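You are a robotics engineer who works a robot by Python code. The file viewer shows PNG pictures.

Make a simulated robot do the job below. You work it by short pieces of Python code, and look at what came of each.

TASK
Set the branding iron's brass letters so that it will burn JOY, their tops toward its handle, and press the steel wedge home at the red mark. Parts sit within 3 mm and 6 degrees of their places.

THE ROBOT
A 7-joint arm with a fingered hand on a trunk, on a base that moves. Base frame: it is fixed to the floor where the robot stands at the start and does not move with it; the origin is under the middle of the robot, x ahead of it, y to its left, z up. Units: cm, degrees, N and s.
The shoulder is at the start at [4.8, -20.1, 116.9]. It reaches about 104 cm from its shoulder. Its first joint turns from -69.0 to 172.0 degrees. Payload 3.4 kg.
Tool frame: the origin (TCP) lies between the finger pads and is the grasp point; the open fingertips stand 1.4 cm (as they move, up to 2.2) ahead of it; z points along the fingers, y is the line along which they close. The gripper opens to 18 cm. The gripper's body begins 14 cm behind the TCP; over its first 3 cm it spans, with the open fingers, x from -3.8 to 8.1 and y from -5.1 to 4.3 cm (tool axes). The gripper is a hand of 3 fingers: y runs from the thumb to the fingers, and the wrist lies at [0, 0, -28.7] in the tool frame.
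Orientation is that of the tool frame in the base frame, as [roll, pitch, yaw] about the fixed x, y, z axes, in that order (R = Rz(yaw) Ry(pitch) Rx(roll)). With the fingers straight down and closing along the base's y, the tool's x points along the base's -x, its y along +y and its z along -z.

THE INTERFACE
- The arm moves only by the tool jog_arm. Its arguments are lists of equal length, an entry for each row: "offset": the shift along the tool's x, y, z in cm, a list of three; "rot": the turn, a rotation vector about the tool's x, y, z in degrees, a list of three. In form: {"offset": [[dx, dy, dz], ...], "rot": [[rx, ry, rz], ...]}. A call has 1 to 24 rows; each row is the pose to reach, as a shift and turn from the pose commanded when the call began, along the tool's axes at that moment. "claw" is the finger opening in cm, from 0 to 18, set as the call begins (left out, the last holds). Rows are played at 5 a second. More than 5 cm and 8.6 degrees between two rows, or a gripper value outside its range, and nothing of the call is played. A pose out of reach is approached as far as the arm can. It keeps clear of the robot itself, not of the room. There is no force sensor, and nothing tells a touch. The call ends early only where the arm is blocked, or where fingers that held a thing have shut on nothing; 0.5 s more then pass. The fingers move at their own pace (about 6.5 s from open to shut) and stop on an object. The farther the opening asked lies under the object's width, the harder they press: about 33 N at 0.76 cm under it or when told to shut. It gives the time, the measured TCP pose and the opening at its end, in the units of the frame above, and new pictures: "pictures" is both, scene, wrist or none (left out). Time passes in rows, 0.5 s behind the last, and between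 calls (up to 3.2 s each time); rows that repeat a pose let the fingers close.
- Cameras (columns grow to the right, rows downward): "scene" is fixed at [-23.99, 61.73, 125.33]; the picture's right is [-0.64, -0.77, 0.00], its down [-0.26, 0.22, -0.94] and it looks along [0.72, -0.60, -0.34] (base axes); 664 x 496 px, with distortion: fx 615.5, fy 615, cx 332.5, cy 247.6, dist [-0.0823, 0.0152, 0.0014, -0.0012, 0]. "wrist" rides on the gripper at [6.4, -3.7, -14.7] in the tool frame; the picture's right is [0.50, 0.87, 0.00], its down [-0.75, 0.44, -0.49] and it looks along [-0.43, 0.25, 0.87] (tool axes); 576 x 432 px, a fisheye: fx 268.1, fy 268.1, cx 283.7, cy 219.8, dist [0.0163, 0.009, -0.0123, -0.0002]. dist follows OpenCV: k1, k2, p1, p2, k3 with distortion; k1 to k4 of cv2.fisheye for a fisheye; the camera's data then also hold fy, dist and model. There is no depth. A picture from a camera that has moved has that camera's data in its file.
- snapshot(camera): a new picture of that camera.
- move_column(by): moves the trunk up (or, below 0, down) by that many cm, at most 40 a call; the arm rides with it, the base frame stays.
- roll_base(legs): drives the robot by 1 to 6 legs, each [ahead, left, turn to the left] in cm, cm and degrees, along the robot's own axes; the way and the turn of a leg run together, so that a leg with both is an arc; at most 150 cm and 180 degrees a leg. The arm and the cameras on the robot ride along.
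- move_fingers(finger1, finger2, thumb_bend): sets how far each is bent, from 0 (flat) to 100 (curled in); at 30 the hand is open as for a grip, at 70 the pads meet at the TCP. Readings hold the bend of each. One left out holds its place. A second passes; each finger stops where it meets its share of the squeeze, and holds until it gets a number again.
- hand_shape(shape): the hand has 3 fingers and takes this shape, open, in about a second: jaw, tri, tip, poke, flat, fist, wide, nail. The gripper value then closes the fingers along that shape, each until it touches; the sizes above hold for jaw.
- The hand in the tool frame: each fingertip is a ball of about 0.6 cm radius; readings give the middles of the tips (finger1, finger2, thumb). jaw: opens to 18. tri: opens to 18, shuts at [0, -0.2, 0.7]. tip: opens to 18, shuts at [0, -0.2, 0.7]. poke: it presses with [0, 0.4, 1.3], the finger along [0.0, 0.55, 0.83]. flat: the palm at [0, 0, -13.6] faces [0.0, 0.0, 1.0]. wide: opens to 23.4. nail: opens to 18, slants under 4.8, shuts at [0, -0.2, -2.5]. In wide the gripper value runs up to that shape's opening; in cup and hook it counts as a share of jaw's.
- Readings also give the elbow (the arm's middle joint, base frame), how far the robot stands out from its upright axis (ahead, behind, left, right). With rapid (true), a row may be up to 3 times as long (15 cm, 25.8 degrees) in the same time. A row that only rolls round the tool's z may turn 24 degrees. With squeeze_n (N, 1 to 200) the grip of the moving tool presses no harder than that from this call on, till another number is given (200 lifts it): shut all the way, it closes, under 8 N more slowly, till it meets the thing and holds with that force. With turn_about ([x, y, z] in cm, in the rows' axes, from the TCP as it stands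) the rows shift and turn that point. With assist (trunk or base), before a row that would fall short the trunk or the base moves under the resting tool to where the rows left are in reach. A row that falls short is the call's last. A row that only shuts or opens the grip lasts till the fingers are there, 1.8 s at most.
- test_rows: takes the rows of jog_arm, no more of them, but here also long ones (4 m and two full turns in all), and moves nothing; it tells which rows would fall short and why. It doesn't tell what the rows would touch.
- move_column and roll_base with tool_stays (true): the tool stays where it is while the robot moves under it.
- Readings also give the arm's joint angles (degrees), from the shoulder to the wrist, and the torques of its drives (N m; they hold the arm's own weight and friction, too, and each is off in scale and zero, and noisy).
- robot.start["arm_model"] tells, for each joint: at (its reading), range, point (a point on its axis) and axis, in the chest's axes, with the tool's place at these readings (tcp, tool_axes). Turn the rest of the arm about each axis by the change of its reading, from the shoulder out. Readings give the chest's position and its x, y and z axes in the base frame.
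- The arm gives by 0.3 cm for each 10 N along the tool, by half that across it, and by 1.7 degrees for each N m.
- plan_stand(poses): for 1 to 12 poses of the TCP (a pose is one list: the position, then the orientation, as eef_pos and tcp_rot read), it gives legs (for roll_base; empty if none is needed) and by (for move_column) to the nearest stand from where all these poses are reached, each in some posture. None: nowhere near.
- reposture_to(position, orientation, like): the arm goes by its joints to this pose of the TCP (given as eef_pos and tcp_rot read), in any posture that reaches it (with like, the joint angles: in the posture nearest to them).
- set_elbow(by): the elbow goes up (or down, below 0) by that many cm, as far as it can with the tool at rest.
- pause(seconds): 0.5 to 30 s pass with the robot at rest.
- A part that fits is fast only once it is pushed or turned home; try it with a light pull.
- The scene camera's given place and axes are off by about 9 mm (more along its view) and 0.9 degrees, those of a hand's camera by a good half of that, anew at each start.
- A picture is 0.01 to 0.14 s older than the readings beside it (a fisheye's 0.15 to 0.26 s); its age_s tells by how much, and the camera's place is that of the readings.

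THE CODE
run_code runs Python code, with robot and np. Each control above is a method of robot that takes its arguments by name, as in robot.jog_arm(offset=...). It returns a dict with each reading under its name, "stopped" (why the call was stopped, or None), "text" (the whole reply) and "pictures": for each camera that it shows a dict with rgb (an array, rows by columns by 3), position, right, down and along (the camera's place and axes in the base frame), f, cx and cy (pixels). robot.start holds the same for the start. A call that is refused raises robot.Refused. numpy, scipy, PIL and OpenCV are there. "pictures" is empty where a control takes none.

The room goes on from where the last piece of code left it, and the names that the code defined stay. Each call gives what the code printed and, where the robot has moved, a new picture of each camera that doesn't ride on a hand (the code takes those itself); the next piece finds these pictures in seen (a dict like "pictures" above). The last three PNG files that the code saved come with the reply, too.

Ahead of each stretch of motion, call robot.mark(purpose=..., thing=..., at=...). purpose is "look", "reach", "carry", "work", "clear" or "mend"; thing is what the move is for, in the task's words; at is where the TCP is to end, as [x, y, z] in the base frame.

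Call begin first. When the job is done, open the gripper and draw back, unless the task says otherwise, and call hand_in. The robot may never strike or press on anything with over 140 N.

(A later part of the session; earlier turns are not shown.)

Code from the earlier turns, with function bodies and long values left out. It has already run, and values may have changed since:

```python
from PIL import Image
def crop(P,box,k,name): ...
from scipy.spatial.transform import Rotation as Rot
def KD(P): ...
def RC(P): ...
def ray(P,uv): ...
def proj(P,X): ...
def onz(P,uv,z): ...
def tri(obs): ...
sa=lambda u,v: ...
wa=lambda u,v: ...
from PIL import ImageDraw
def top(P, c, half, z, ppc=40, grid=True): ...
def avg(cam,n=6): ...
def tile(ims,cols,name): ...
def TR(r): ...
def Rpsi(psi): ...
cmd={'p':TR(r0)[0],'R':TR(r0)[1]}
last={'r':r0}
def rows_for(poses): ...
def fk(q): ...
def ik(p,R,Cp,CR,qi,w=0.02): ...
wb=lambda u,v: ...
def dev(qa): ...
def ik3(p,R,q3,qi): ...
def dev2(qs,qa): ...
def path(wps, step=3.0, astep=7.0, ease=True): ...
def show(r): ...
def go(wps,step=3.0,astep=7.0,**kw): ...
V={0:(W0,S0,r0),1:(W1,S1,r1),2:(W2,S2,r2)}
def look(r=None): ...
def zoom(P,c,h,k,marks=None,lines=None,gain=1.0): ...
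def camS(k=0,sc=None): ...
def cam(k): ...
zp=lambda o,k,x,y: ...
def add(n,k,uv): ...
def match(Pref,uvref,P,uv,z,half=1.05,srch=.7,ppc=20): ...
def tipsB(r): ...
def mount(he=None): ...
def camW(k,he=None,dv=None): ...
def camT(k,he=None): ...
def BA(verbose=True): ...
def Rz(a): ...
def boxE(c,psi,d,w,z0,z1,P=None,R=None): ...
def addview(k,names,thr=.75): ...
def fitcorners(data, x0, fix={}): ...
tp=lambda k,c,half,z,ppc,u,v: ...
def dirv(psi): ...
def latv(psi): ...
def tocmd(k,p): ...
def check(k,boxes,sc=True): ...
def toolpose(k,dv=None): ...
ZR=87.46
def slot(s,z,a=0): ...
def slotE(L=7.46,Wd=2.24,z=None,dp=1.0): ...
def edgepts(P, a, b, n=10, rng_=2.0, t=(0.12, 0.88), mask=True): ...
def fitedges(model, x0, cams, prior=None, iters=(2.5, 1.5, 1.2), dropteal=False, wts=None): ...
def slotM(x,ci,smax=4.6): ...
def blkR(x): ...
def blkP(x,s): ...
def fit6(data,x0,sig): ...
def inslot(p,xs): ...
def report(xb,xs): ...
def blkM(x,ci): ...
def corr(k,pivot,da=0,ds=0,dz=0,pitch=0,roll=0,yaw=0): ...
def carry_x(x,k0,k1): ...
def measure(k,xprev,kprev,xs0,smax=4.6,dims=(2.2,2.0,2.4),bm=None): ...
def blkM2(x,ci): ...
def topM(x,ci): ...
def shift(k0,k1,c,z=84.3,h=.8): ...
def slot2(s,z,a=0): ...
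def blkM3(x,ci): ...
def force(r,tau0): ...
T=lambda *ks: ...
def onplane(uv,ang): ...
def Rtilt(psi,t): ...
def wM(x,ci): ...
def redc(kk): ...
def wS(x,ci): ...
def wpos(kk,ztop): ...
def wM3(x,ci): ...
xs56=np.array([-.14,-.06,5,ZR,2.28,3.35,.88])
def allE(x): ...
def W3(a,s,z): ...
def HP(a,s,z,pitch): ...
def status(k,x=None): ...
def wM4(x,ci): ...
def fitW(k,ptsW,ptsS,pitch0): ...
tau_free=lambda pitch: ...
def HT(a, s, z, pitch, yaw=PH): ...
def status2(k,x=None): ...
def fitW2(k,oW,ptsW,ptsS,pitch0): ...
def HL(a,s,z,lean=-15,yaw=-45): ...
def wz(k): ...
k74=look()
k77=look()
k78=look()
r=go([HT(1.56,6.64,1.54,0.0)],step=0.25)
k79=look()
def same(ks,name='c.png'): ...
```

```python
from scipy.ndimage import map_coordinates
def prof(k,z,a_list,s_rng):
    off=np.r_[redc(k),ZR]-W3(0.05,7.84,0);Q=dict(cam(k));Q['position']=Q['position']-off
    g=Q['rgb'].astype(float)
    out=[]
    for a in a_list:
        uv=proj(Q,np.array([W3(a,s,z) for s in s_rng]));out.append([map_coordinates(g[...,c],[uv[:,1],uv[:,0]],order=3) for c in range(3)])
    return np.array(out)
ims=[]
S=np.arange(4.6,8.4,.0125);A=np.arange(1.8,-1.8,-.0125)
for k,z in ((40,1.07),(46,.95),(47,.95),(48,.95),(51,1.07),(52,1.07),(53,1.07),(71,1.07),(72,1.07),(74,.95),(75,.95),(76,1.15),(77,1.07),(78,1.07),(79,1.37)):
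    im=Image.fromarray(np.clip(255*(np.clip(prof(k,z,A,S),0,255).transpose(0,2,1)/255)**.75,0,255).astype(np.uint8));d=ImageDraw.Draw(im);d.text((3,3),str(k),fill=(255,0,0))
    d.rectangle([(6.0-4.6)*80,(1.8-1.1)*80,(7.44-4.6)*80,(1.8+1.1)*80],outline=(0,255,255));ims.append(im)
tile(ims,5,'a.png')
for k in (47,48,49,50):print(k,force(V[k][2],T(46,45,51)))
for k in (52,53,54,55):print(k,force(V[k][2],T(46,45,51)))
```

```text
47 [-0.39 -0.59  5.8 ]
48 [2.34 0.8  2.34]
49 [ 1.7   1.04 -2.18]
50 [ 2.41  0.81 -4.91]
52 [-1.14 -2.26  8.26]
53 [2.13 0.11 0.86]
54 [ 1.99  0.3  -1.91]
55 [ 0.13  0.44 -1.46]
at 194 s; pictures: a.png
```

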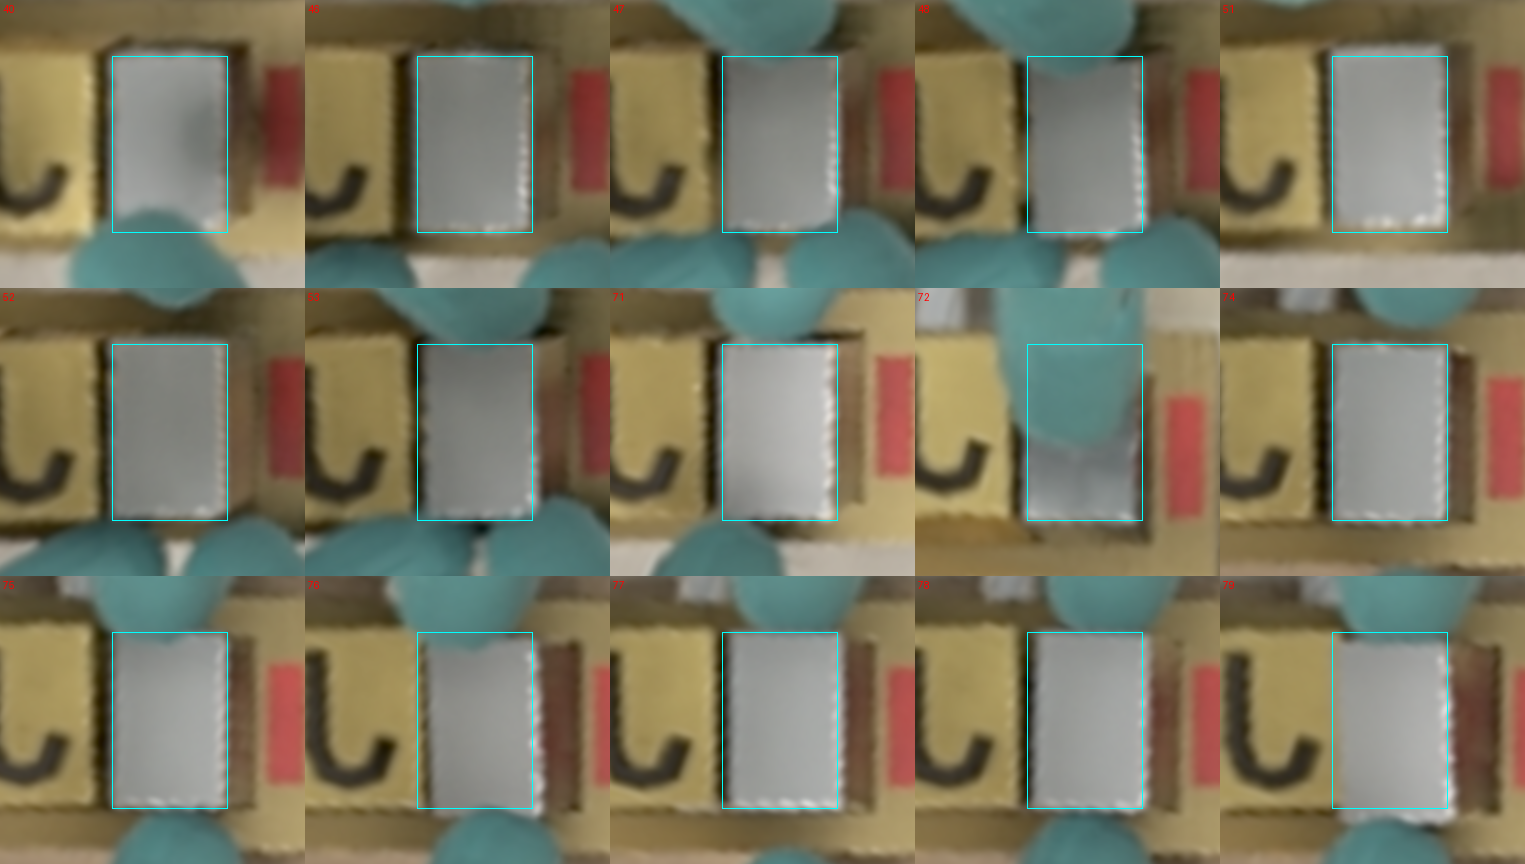

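```python
r=robot.move_fingers(finger1=57.8);last['r']=r;show(r)
r=go([HT(1.8,6.62,1.5,0.0),HT(1.8,6.62,0.9,-0.5),HT(1.62,6.62,0.88,-0.5)],step=0.5,squeeze_n=18)
r=robot.pause(seconds=0.5);last['r']=r
k80=look();print(force(r,T(k74)),wz(k80))
status2(k80)
```

```text
t 194.7 pos [37.14, 5.32, 89.78] rot [-179.8, 0.0, -134.8] w 2.55 bend [57.0, 32.0, 69.0] 
 tips [[3.11, 1.94, 0.73], [-8.03, 4.6, 0.8], [-0.03, -0.89, 0.71]] 
 q [121.7, 31.4, -118.1, 116.0, -75.1, 68.9, 121.0] tau [20.29, -0.56, 7.94, -2.09, 0.69, -0.23, 0.08] stopped None
t 195.9 pos [37.53, 5.41, 88.96] rot [-179.5, 0.5, -134.8] w 2.52 bend [57.0, 32.0, 69.0] 
 tips [[3.11, 1.94, 0.73], [-8.03, 4.6, 0.8], [-0.02, -0.81, 0.73]] 
 q [121.2, 31.4, -118.5, 116.2, -76.5, 68.1, 121.6] tau [20.04, 0.29, 7.51, -2.53, 0.57, -0.13, 0.06] stopped None
 cmd [37.3   5.43 89.03]
view 80
[-0.14  0.37  0.85] (np.float64(88.522), np.float64(0.023))
tips in slot [[-2.26, 6.64, 0.75], [4.53, -2.58, 0.75], [2.01, 6.8, 0.72]] red [0.3  7.79 0.  ]
origin 256 152 k 11
origin 342 261 k 18
at 196 s; pictures: scene, a.png, b.png
```

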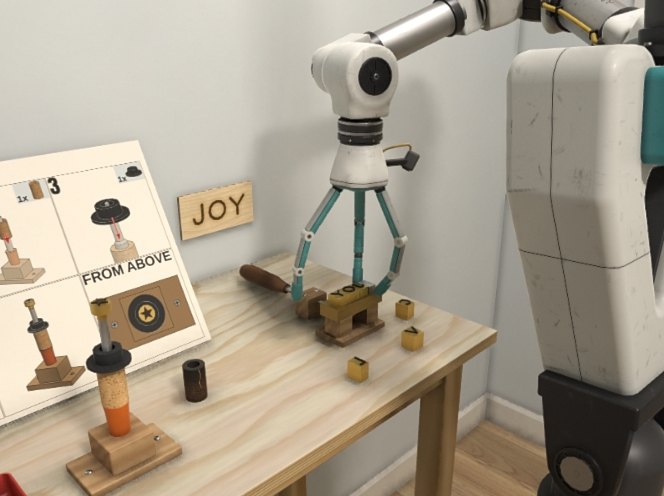

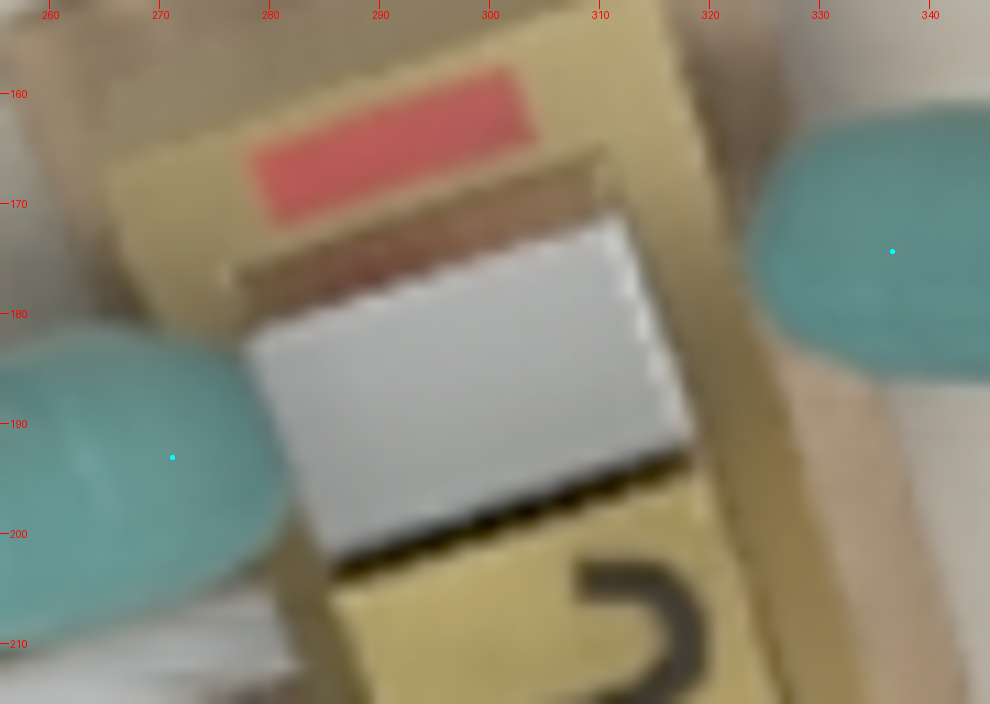

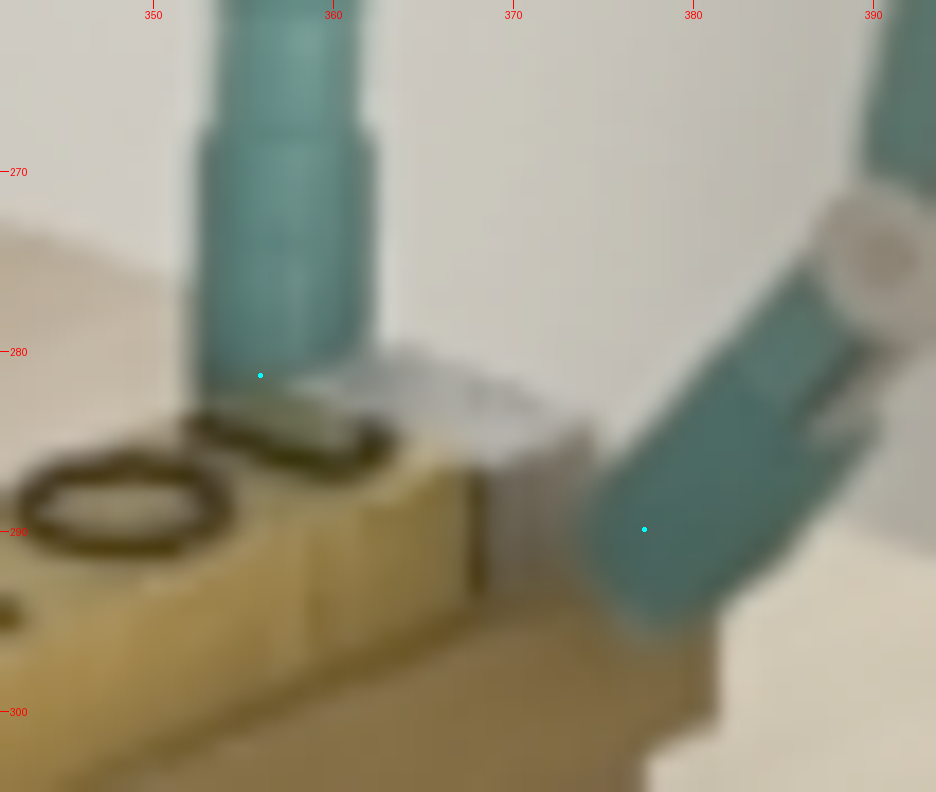

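```python
r=robot.move_fingers(finger1=63.5);last['r']=r;show(r);print(force(r,T(k80)))
r=go([HT(1.42,6.62,0.88,-0.5)],step=0.5)
k81=look();print(force(r,T(k80)),wz(k81))
status2(k81)
```

```text
t 197.8 pos [37.27, 5.4, 89.14] rot [-179.7, 0.4, -134.9] w 1.78 bend [60.0, 32.0, 70.0] 
 tips [[2.44, 1.43, 0.88], [-8.03, 4.6, 0.8], [-0.03, -0.79, 0.8]] 
 q [121.3, 31.4, -118.5, 116.2, -76.3, 68.3, 121.6] tau [20.01, -0.34, 7.84, -4.27, -0.62, -1.01, 0.05] stopped None
[-4.33 -2.23  2.88]
t 198.6 pos [37.01, 5.36, 89.14] rot [-179.7, 0.3, -134.9] w 1.73 bend [61.0, 32.0, 69.0] 
 tips [[2.25, 1.23, 0.76], [-8.03, 4.6, 0.8], [-0.07, -1.0, 0.8]] 
 q [121.3, 31.3, -118.4, 116.4, -76.2, 68.3, 121.9] tau [19.92, 0.16, 7.77, -3.48, 0.05, -0.72, -0.02] stopped None
 cmd [37.1   5.41 89.03]
view 81
[-2.   -1.7   1.32] (np.float64(88.529), np.float64(0.031))
tips in slot [[-1.67, 6.61, 0.9], [4.02, -2.59, 0.9], [1.54, 6.82, 0.89]] red [0.08 7.81 0.  ]
origin 249 153 k 11
origin 342 261 k 18
at 199 s; pictures: scene, a.png, b.png
```

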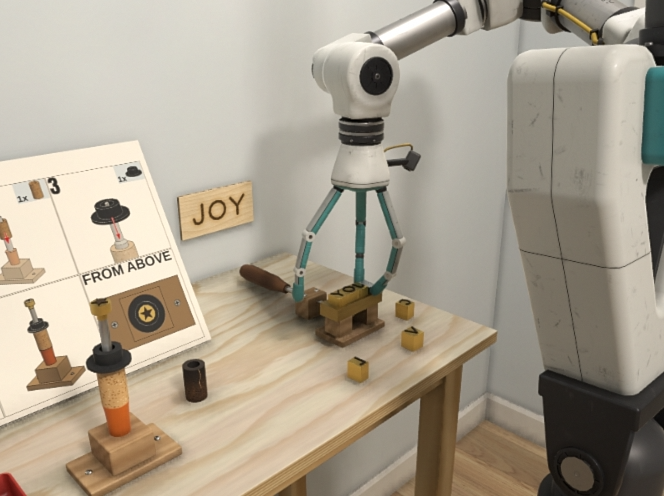

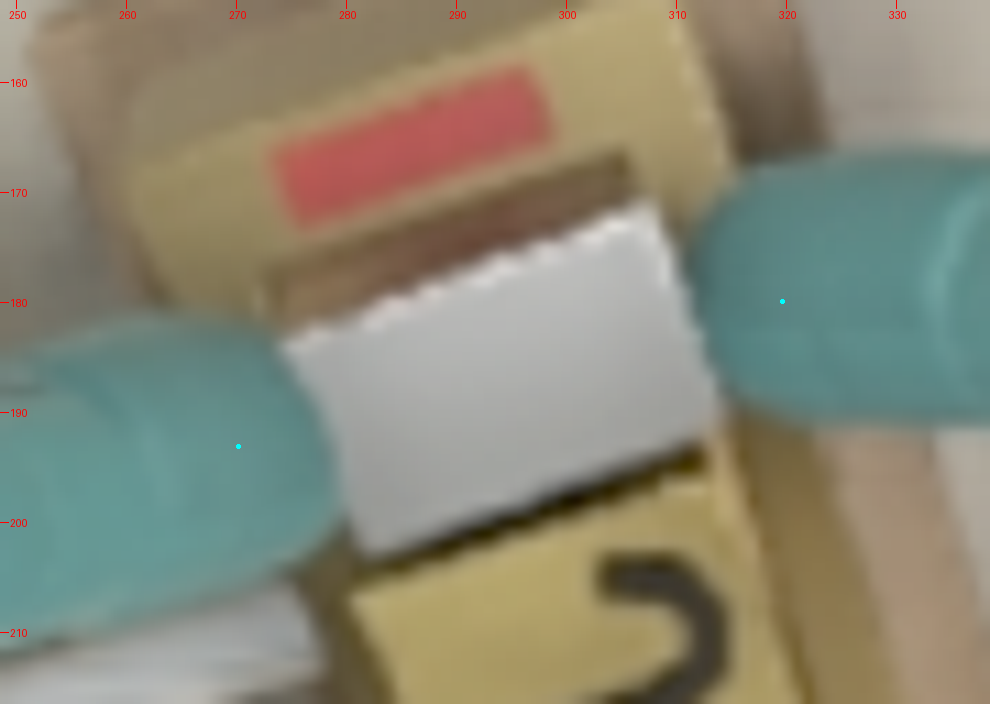

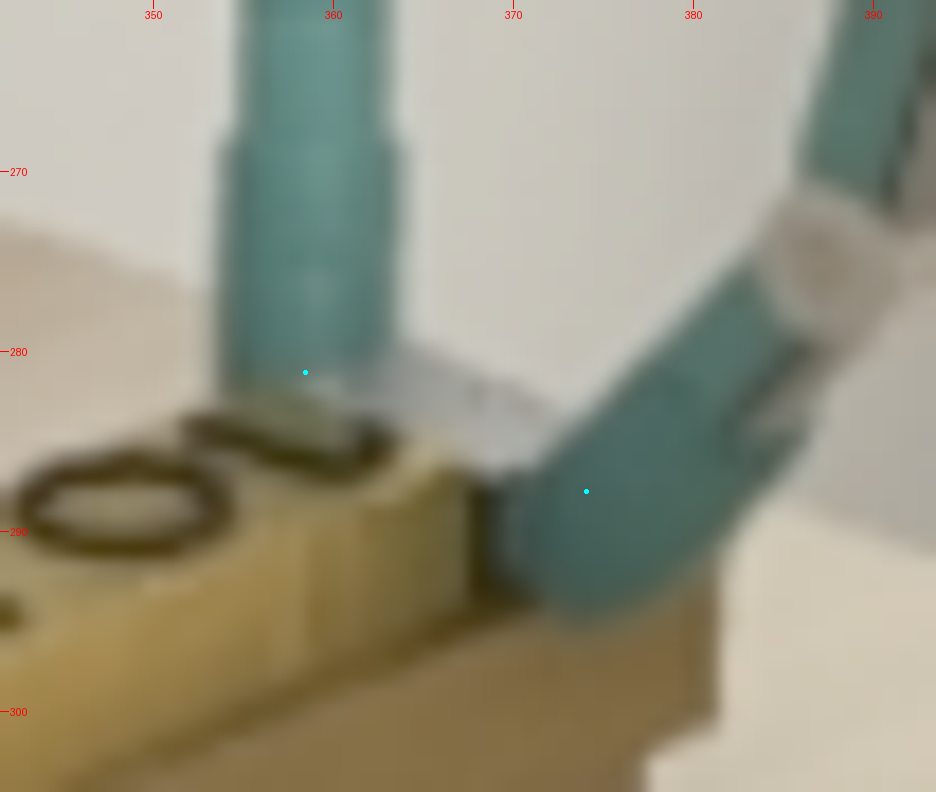

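```python
r=go([HT(1.33,6.70,0.9,-0.5),HT(1.33,6.70,1.45,-0.5)],step=0.2)
k82=look();print(force(r,T(k80)))
status2(k82);same([k81,k82])
```

```text
t 199.8 pos [37.06, 5.38, 89.57] rot [-179.8, 0.1, -134.8] w 1.53 bend [63.0, 32.0, 67.0] 
 tips [[2.02, 1.09, 0.8], [-8.03, 4.6, 0.8], [0.01, -1.17, 0.55]] 
 q [121.6, 31.6, -118.1, 116.5, -75.7, 68.8, 121.5] tau [21.64, 0.84, 8.62, -4.07, 0.1, -0.13, 0.01] stopped None
 cmd [37.01  5.33 89.6 ]
view 82
[-2.31  0.45 -3.75]
tips in slot [[-1.36, 6.56, 1.3], [4.05, -2.61, 1.31], [1.63, 6.99, 1.56]] red [0.18 7.61 0.  ]
origin 249 150 k 11
origin 342 261 k 18
origin 266 163 k 8
origin 266 163 k 8
at 200 s; pictures: scene, a.png, b.png, c.png
```

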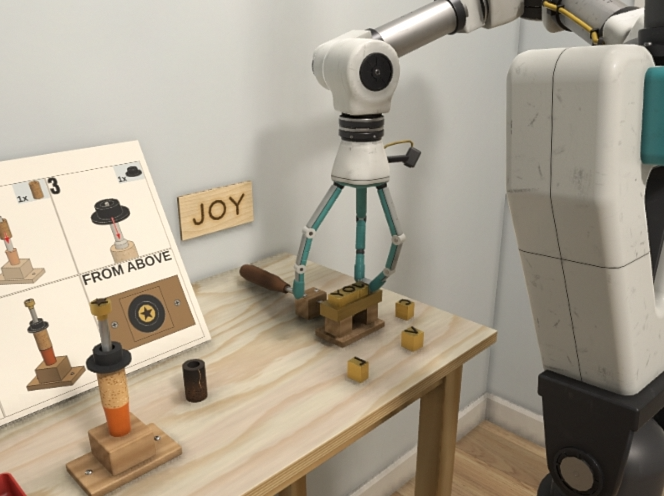

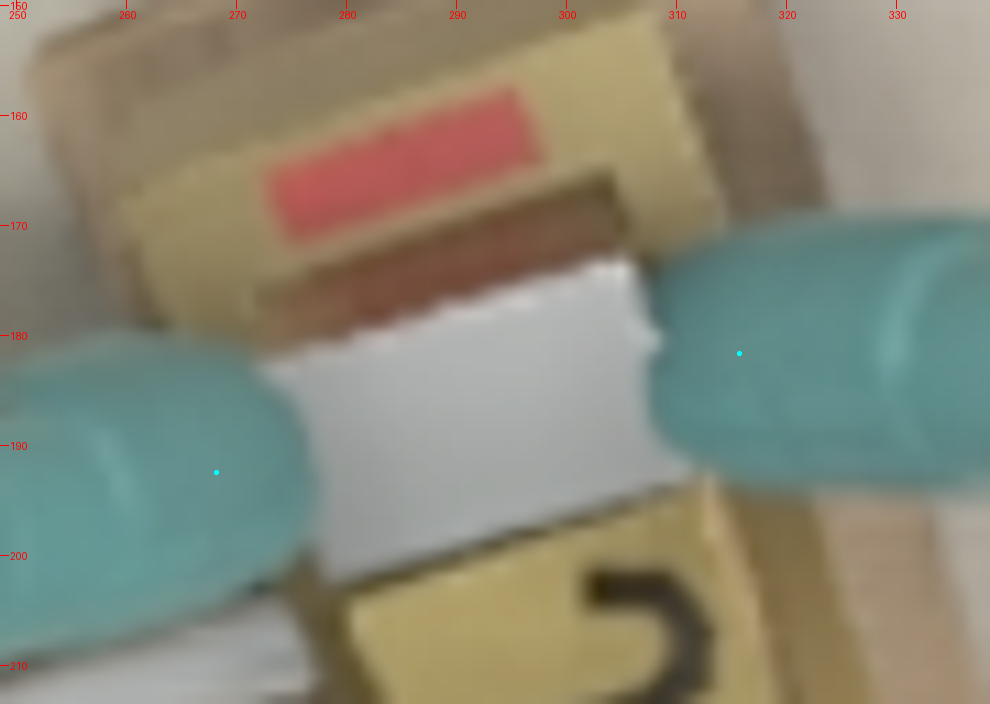

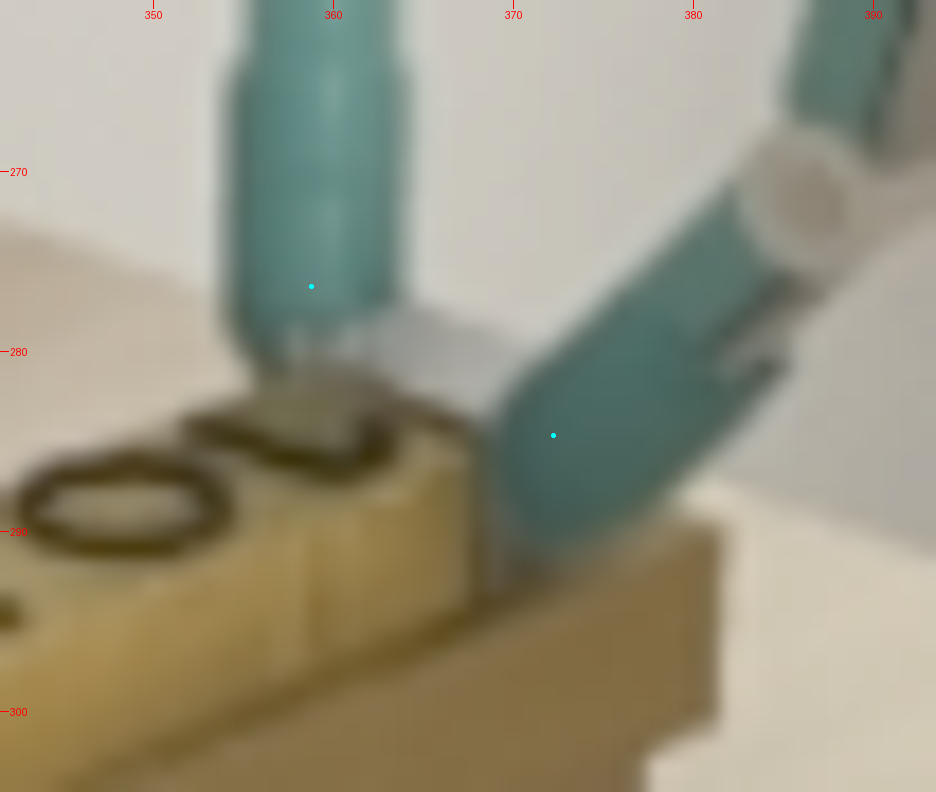

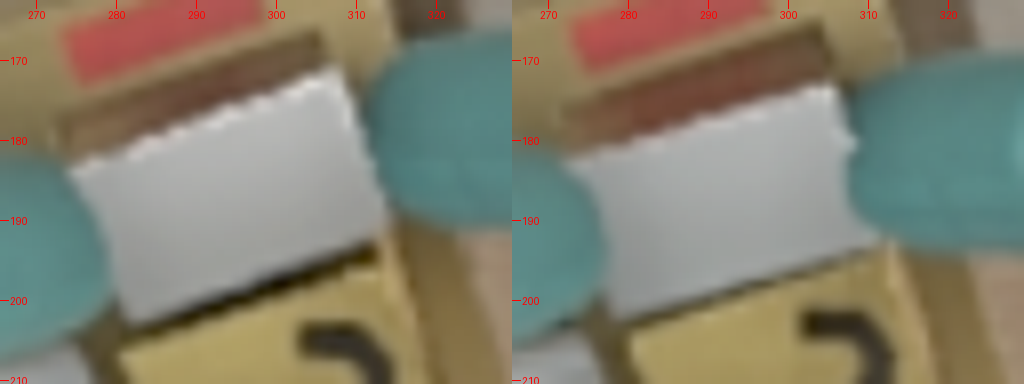

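```python
r=go([HT(1.22,6.70,1.5,-0.5),HT(1.22,6.70,1.95,-0.5)],step=0.25)
k83=look();print(force(r,T(k80)))
status2(k83);same([k82,k83])
```

```text
t 200.8 pos [37.03, 5.36, 90.12] rot [-179.8, 0.2, -134.9] w 1.53 bend [63.0, 32.0, 67.0] 
 tips [[2.02, 1.09, 0.8], [-8.03, 4.6, 0.8], [0.01, -1.17, 0.55]] 
 q [122.0, 31.8, -117.7, 116.7, -75.3, 69.2, 121.5] tau [20.54, 0.15, 8.17, -2.55, 0.62, -0.18, 0.04] stopped None
 cmd [36.9   5.32 90.1 ]
view 83
[ 0.07 -0.28 -1.85]
tips in slot [[-1.39, 6.57, 1.85], [4.04, -2.58, 1.87], [1.6, 7.01, 2.11]] red [0.29 7.66 0.  ]
origin 248 148 k 11
origin 342 261 k 18
origin 266 163 k 8
origin 266 163 k 8
at 201 s; pictures: scene, a.png, b.png, c.png
```

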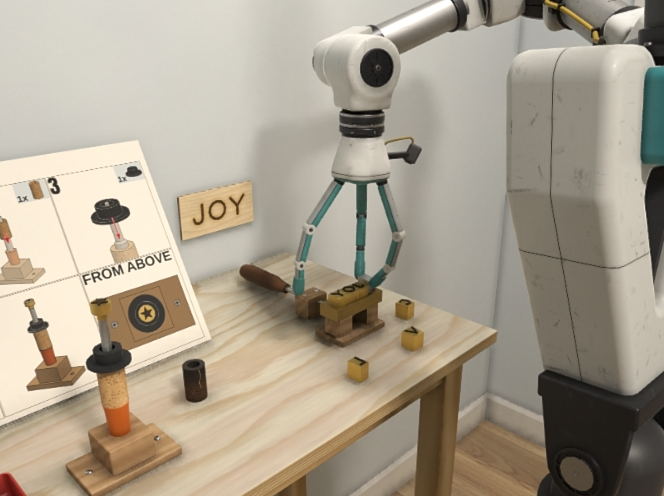

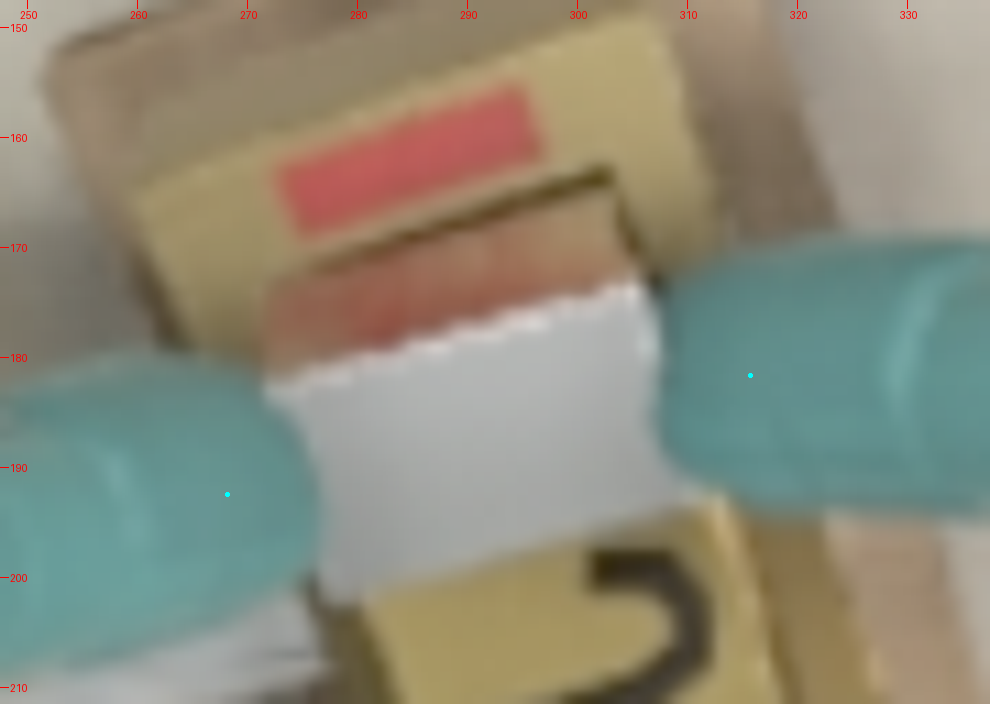

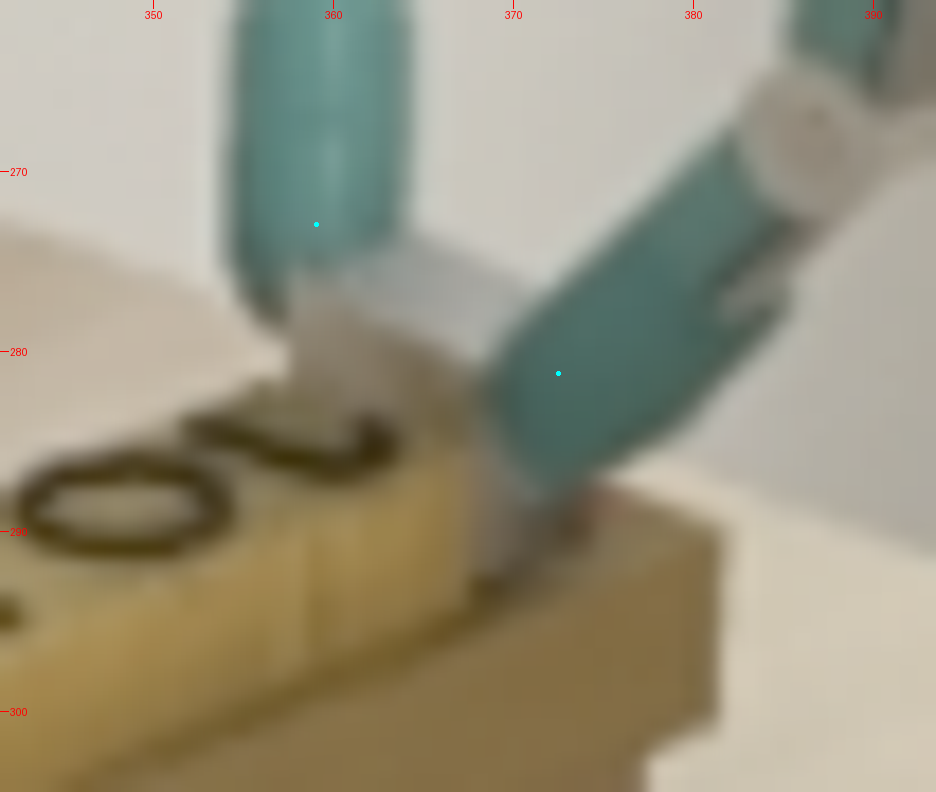

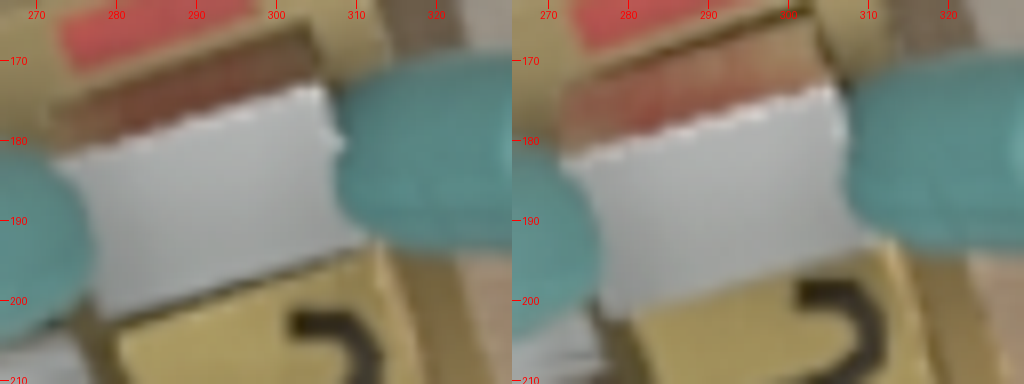

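```python
r=go([HT(1.22,6.70,3.15,-0.5)],step=0.4)
k84=look();print(force(r,T(k80)))
status2(k84);same([k83,k84])
```

```text
t 201.7 pos [36.91, 5.17, 91.24] rot [-179.7, 0.2, -134.9] w 1.51 bend [63.0, 32.0, 67.0] 
 tips [[2.02, 1.09, 0.8], [-8.03, 4.6, 0.8], [0.01, -1.17, 0.55]] 
 q [123.0, 32.3, -116.9, 116.8, -74.1, 70.2, 121.1] tau [20.21, 0.06, 8.21, -2.65, 0.7, -0.15, 0.0] stopped None
 cmd [36.9   5.32 91.3 ]
view 84
[ 0.3  -0.26 -1.94]
tips in slot [[-1.53, 6.75, 2.97], [3.9, -2.4, 2.98], [1.47, 7.19, 3.24]] red [0.16 7.89 0.  ]
origin 247 144 k 11
origin 342 261 k 18
origin 266 163 k 8
origin 266 163 k 8
at 202 s; pictures: scene, a.png, b.png, c.png
```

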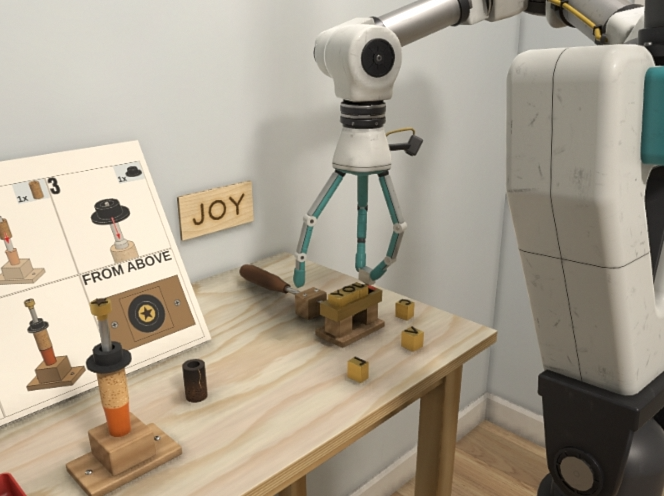

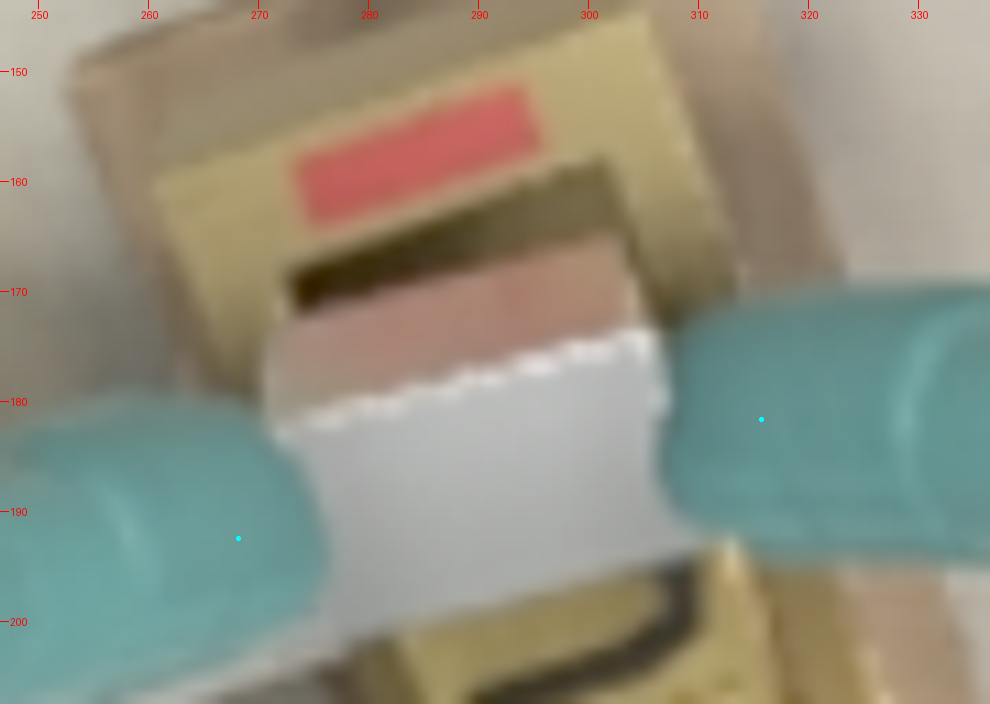

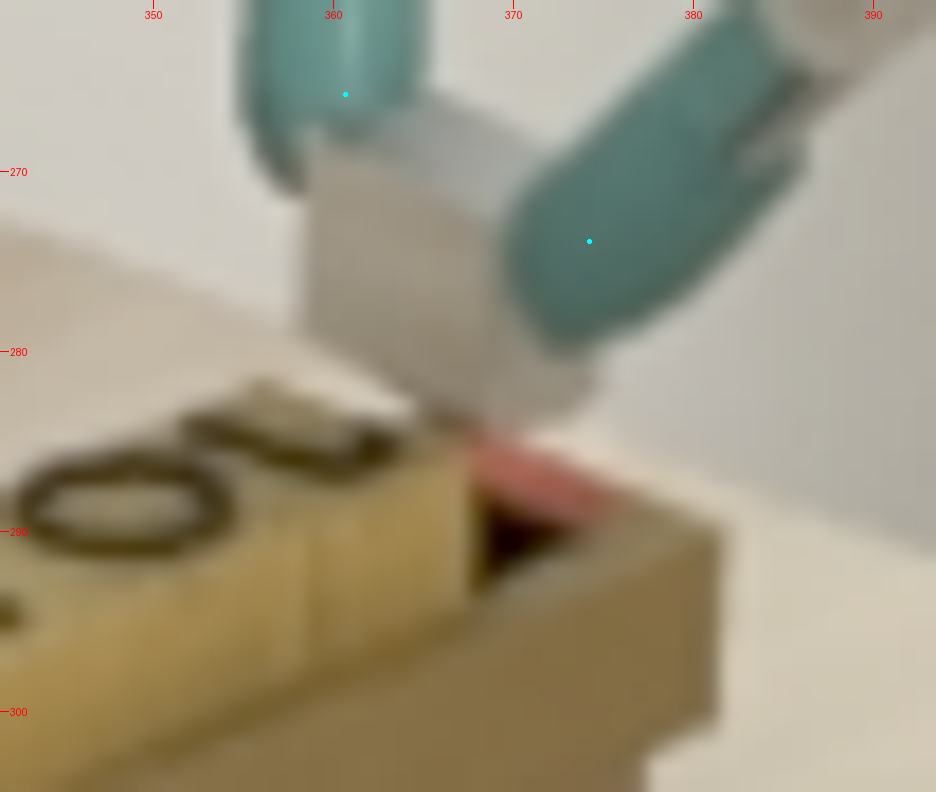

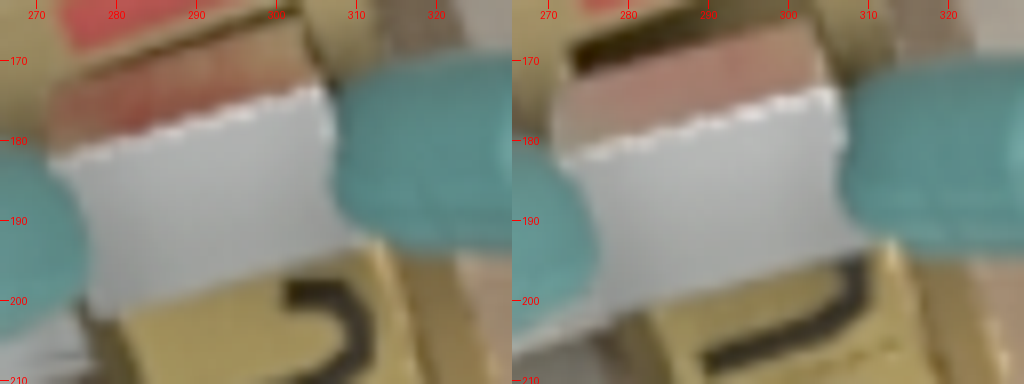

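```python
def fitW3(k,oW,ptsW,ptsS,z0):
    off=np.r_[redc(k),ZR]-W3(0.05,7.80,0);Q=dict(cam(k));Q['position']=Q['position']-off
    dd=[(Q,s,zp(oW,11,*xy),sg) for s,xy,sg in ptsW]+[(camS(k),s,zp((342,261),18,*xy),sg) for s,xy,sg in ptsS]
    xb,sd,e=fit6(dd,[36.3,4.7,z0,3,0,0,2.2,1.45,1.75],[1,1,.5,8,10,10,.02,.02,.06]);print(xb,sd[:6],e)
    print([(s,inslot(blkP(xb,s),xs56).round(2).tolist()) for s in [(0,0,1),(0,0,0),(1,1,0),(1,-1,0),(-1,-1,0),(-1,1,0)]])
    zoom(Q,(292,178),(45,32),11,gain=1.5,lines=allE(xb)+[(W3(a,5.85,0),W3(a,7.46,0)) for a in (-1.14,1.14)]+[(W3(-1.14,7.46,0),W3(1.14,7.46,0))]).save('a.png');zoom(camS(k),(368,278),(26,22),18,gain=1.5,lines=allE(xb)).save('b.png');return xb,off
x84,off84=fitW3(k84,(247,144),[((1,-1,1),(268,428),.4),((-1,-1,1),(655,328),.4),((1,-1,0),(262,325),.4),((-1,-1,0),(620,230),.4),((1,1,1),(335,648),.6),((-1,1,1),(715,545),.8)],[((1,-1,1),(430,88),.5),((1,1,1),(305,140),.5),((1,1,0),(298,335),.5),((-1,-1,0),(600,385),.6)],89)
```

```text
[36.25  4.55 88.94 -0.6  -3.38 -0.67  2.21  1.43  1.74] [0.02 0.02 0.04 0.65 0.78 0.93] 0.9493040291454591
[((0, 0, 1), [-0.09, 6.81, 3.21]), ((0, 0, 0), [0.01, 6.84, 1.48]), ((1, 1, 0), [1.18, 6.23, 1.53]), ((1, -1, 0), [1.04, 7.66, 1.55]), ((-1, -1, 0), [-1.16, 7.45, 1.42]), ((-1, 1, 0), [-1.02, 6.02, 1.4])]
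origin 247 146 k 11
origin 342 256 k 18
at 202 s; pictures: a.png, b.png
```

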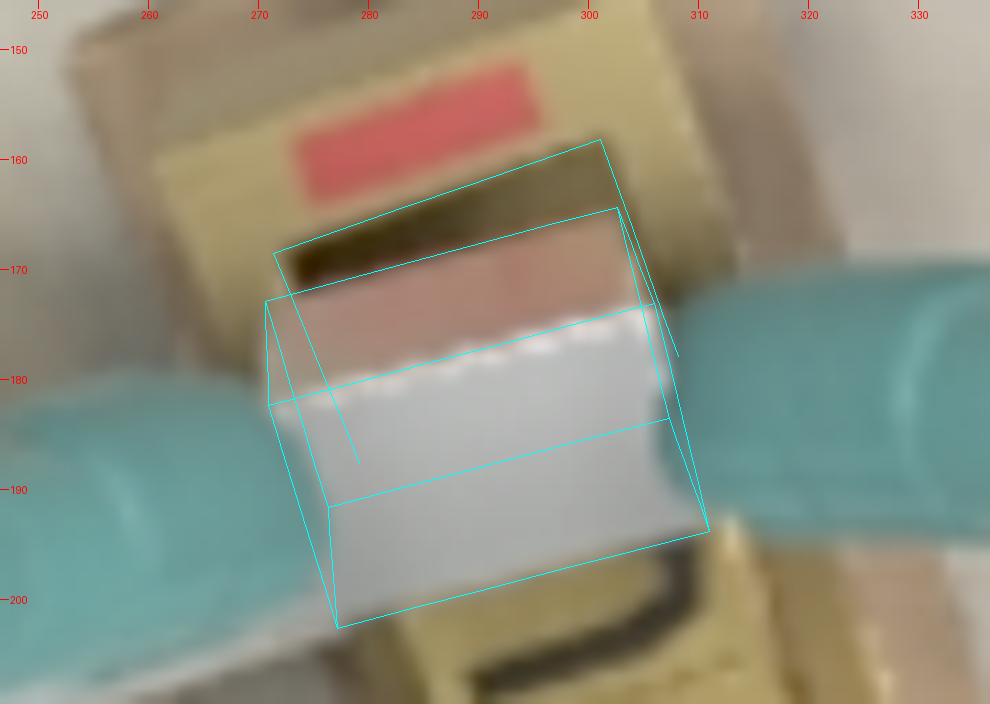

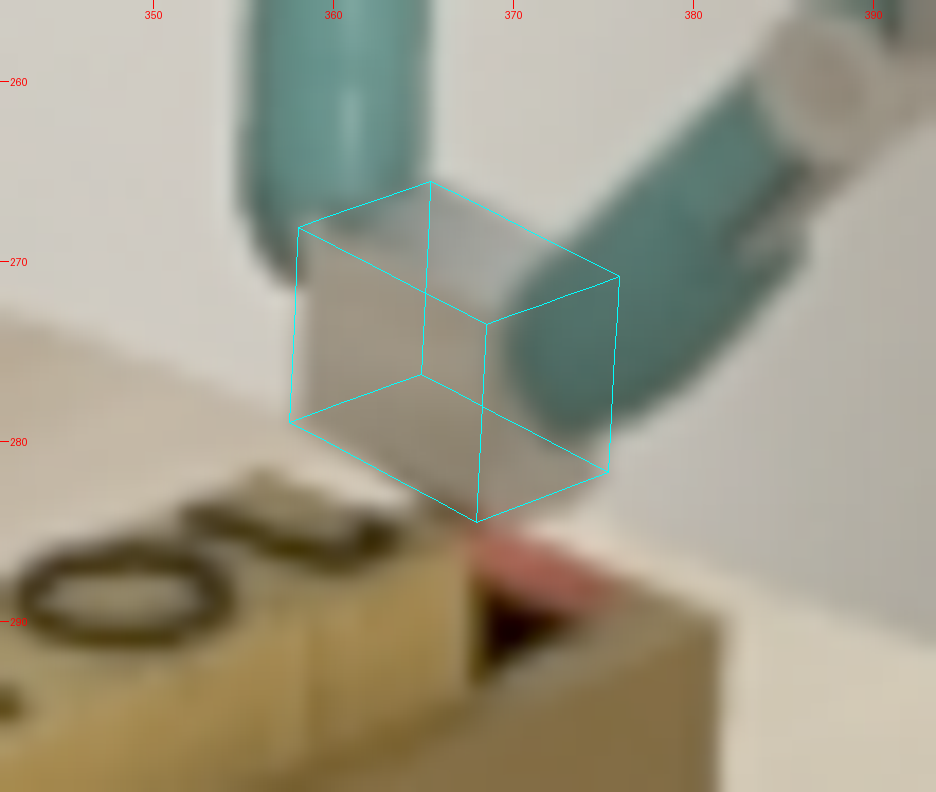

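```python
c0=blkP(x84,(0,0,0))
dR=Rot.from_rotvec(3.0*latv(5),degrees=True).as_matrix()@Rot.from_rotvec([0,0,5.2],degrees=True).as_matrix()
c1=c0+0.08*latv(5)-0.02*dirv(5)+[0,0,-0.95]
p=c1+dR@(cmd['p']-c0);R=dR@cmd['R']
robot.mark(purpose='carry',thing='steel wedge',at=(p-[0,0,1.1]).round(2).tolist())
r=go([(p,R)],step=0.35,astep=2.5)
k85=look();print(force(r,T(k80)))
status2(k85);same([k84,k85])
```

```text
t 202.8 pos [36.99, 5.28, 90.33] rot [178.2, -1.8, -129.9] w 1.51 bend [63.0, 32.0, 67.0] 
 tips [[2.02, 1.09, 0.8], [-8.03, 4.6, 0.8], [0.01, -1.17, 0.55]] 
 q [121.2, 31.6, -117.5, 114.3, -72.2, 70.7, 113.6] tau [20.06, -0.41, 7.95, -2.77, 0.59, -0.15, 0.07] stopped None
 cmd [36.93  5.46 90.32]
view 85
[-0.   -0.24 -1.1 ]
tips in slot [[-1.43, 6.84, 2.17], [3.18, -2.75, 1.96], [1.6, 7.02, 2.28]] red [0.19 7.79 0.  ]
origin 247 148 k 11
origin 342 261 k 18
origin 266 163 k 8
origin 266 163 k 8
at 203 s; pictures: scene, a.png, b.png, c.png
```

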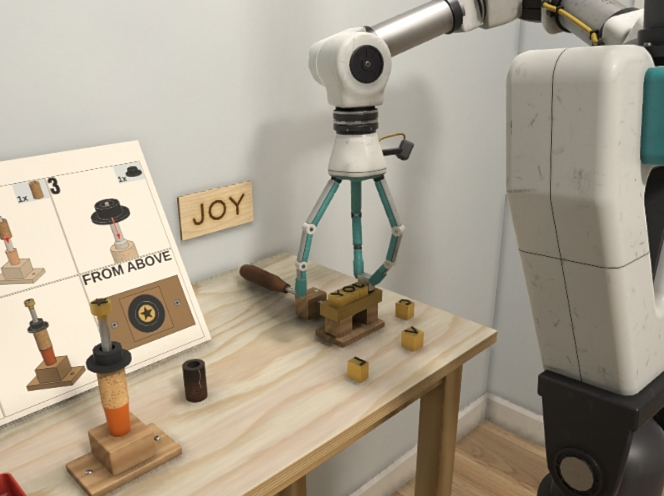

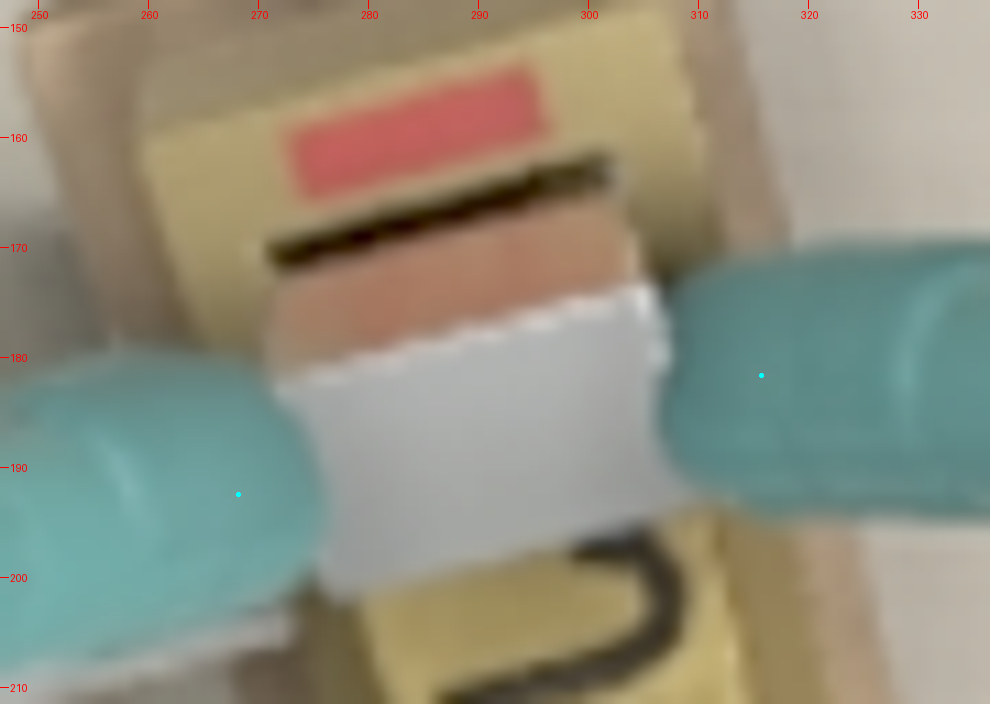

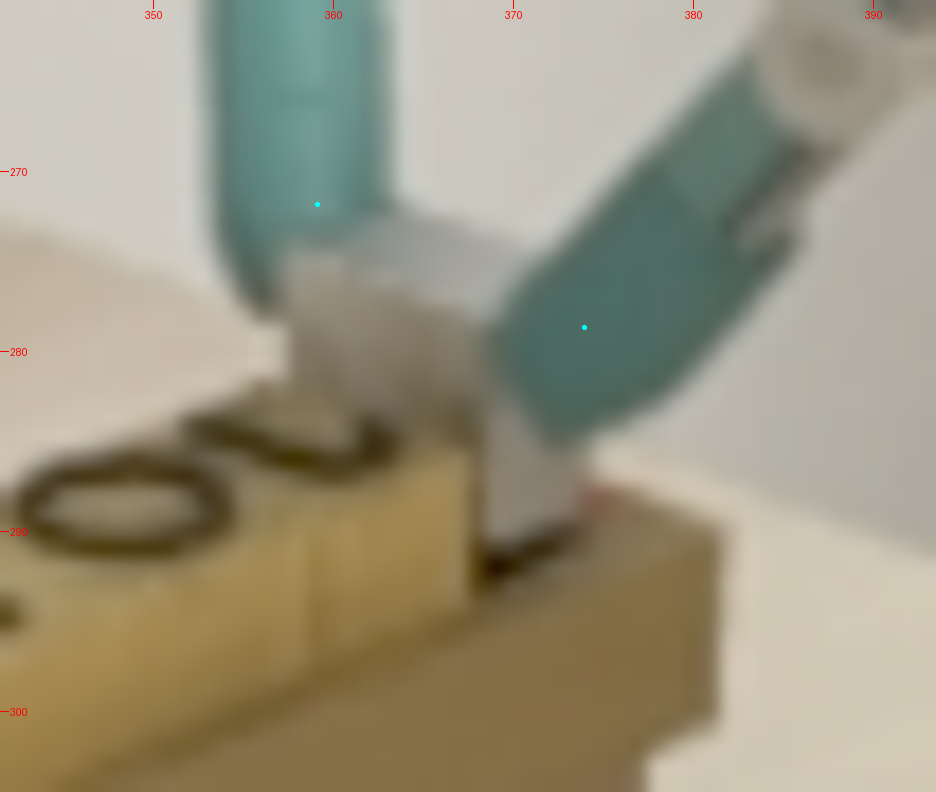

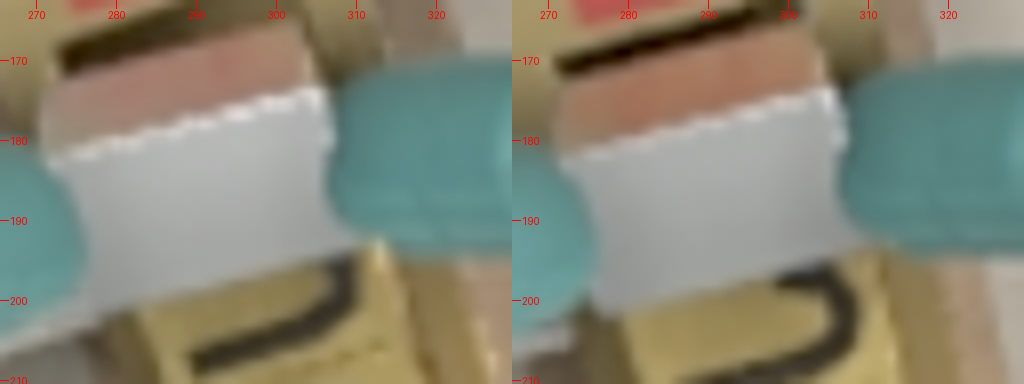

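```python
r=go([(cmd['p']+[0,0,-1.22],cmd['R'])],step=0.25)
k86=look();print(force(r,T(k85)),wz(k86))
status2(k86);same([k85,k86])
```

```text
t 204.1 pos [36.99, 5.45, 89.21] rot [178.2, -1.8, -129.9] w 1.51 bend [63.0, 32.0, 67.0] 
 tips [[2.02, 1.09, 0.8], [-8.03, 4.6, 0.8], [0.01, -1.17, 0.55]] 
 q [120.1, 31.2, -118.0, 114.1, -73.3, 69.8, 114.0] tau [20.45, -0.21, 8.03, -3.41, 0.05, -0.52, 0.06] stopped None
 cmd [36.93  5.46 89.1 ]
view 86
[-2.01 -0.71  1.15] (np.float64(88.644), np.float64(0.031))
tips in slot [[-1.41, 6.67, 1.05], [3.2, -2.92, 0.84], [1.62, 6.85, 1.16]] red [0.12 7.98 0.  ]
origin 248 153 k 11
origin 342 261 k 18
origin 266 163 k 8
origin 266 163 k 8
at 204 s; pictures: scene, a.png, b.png, c.png
```

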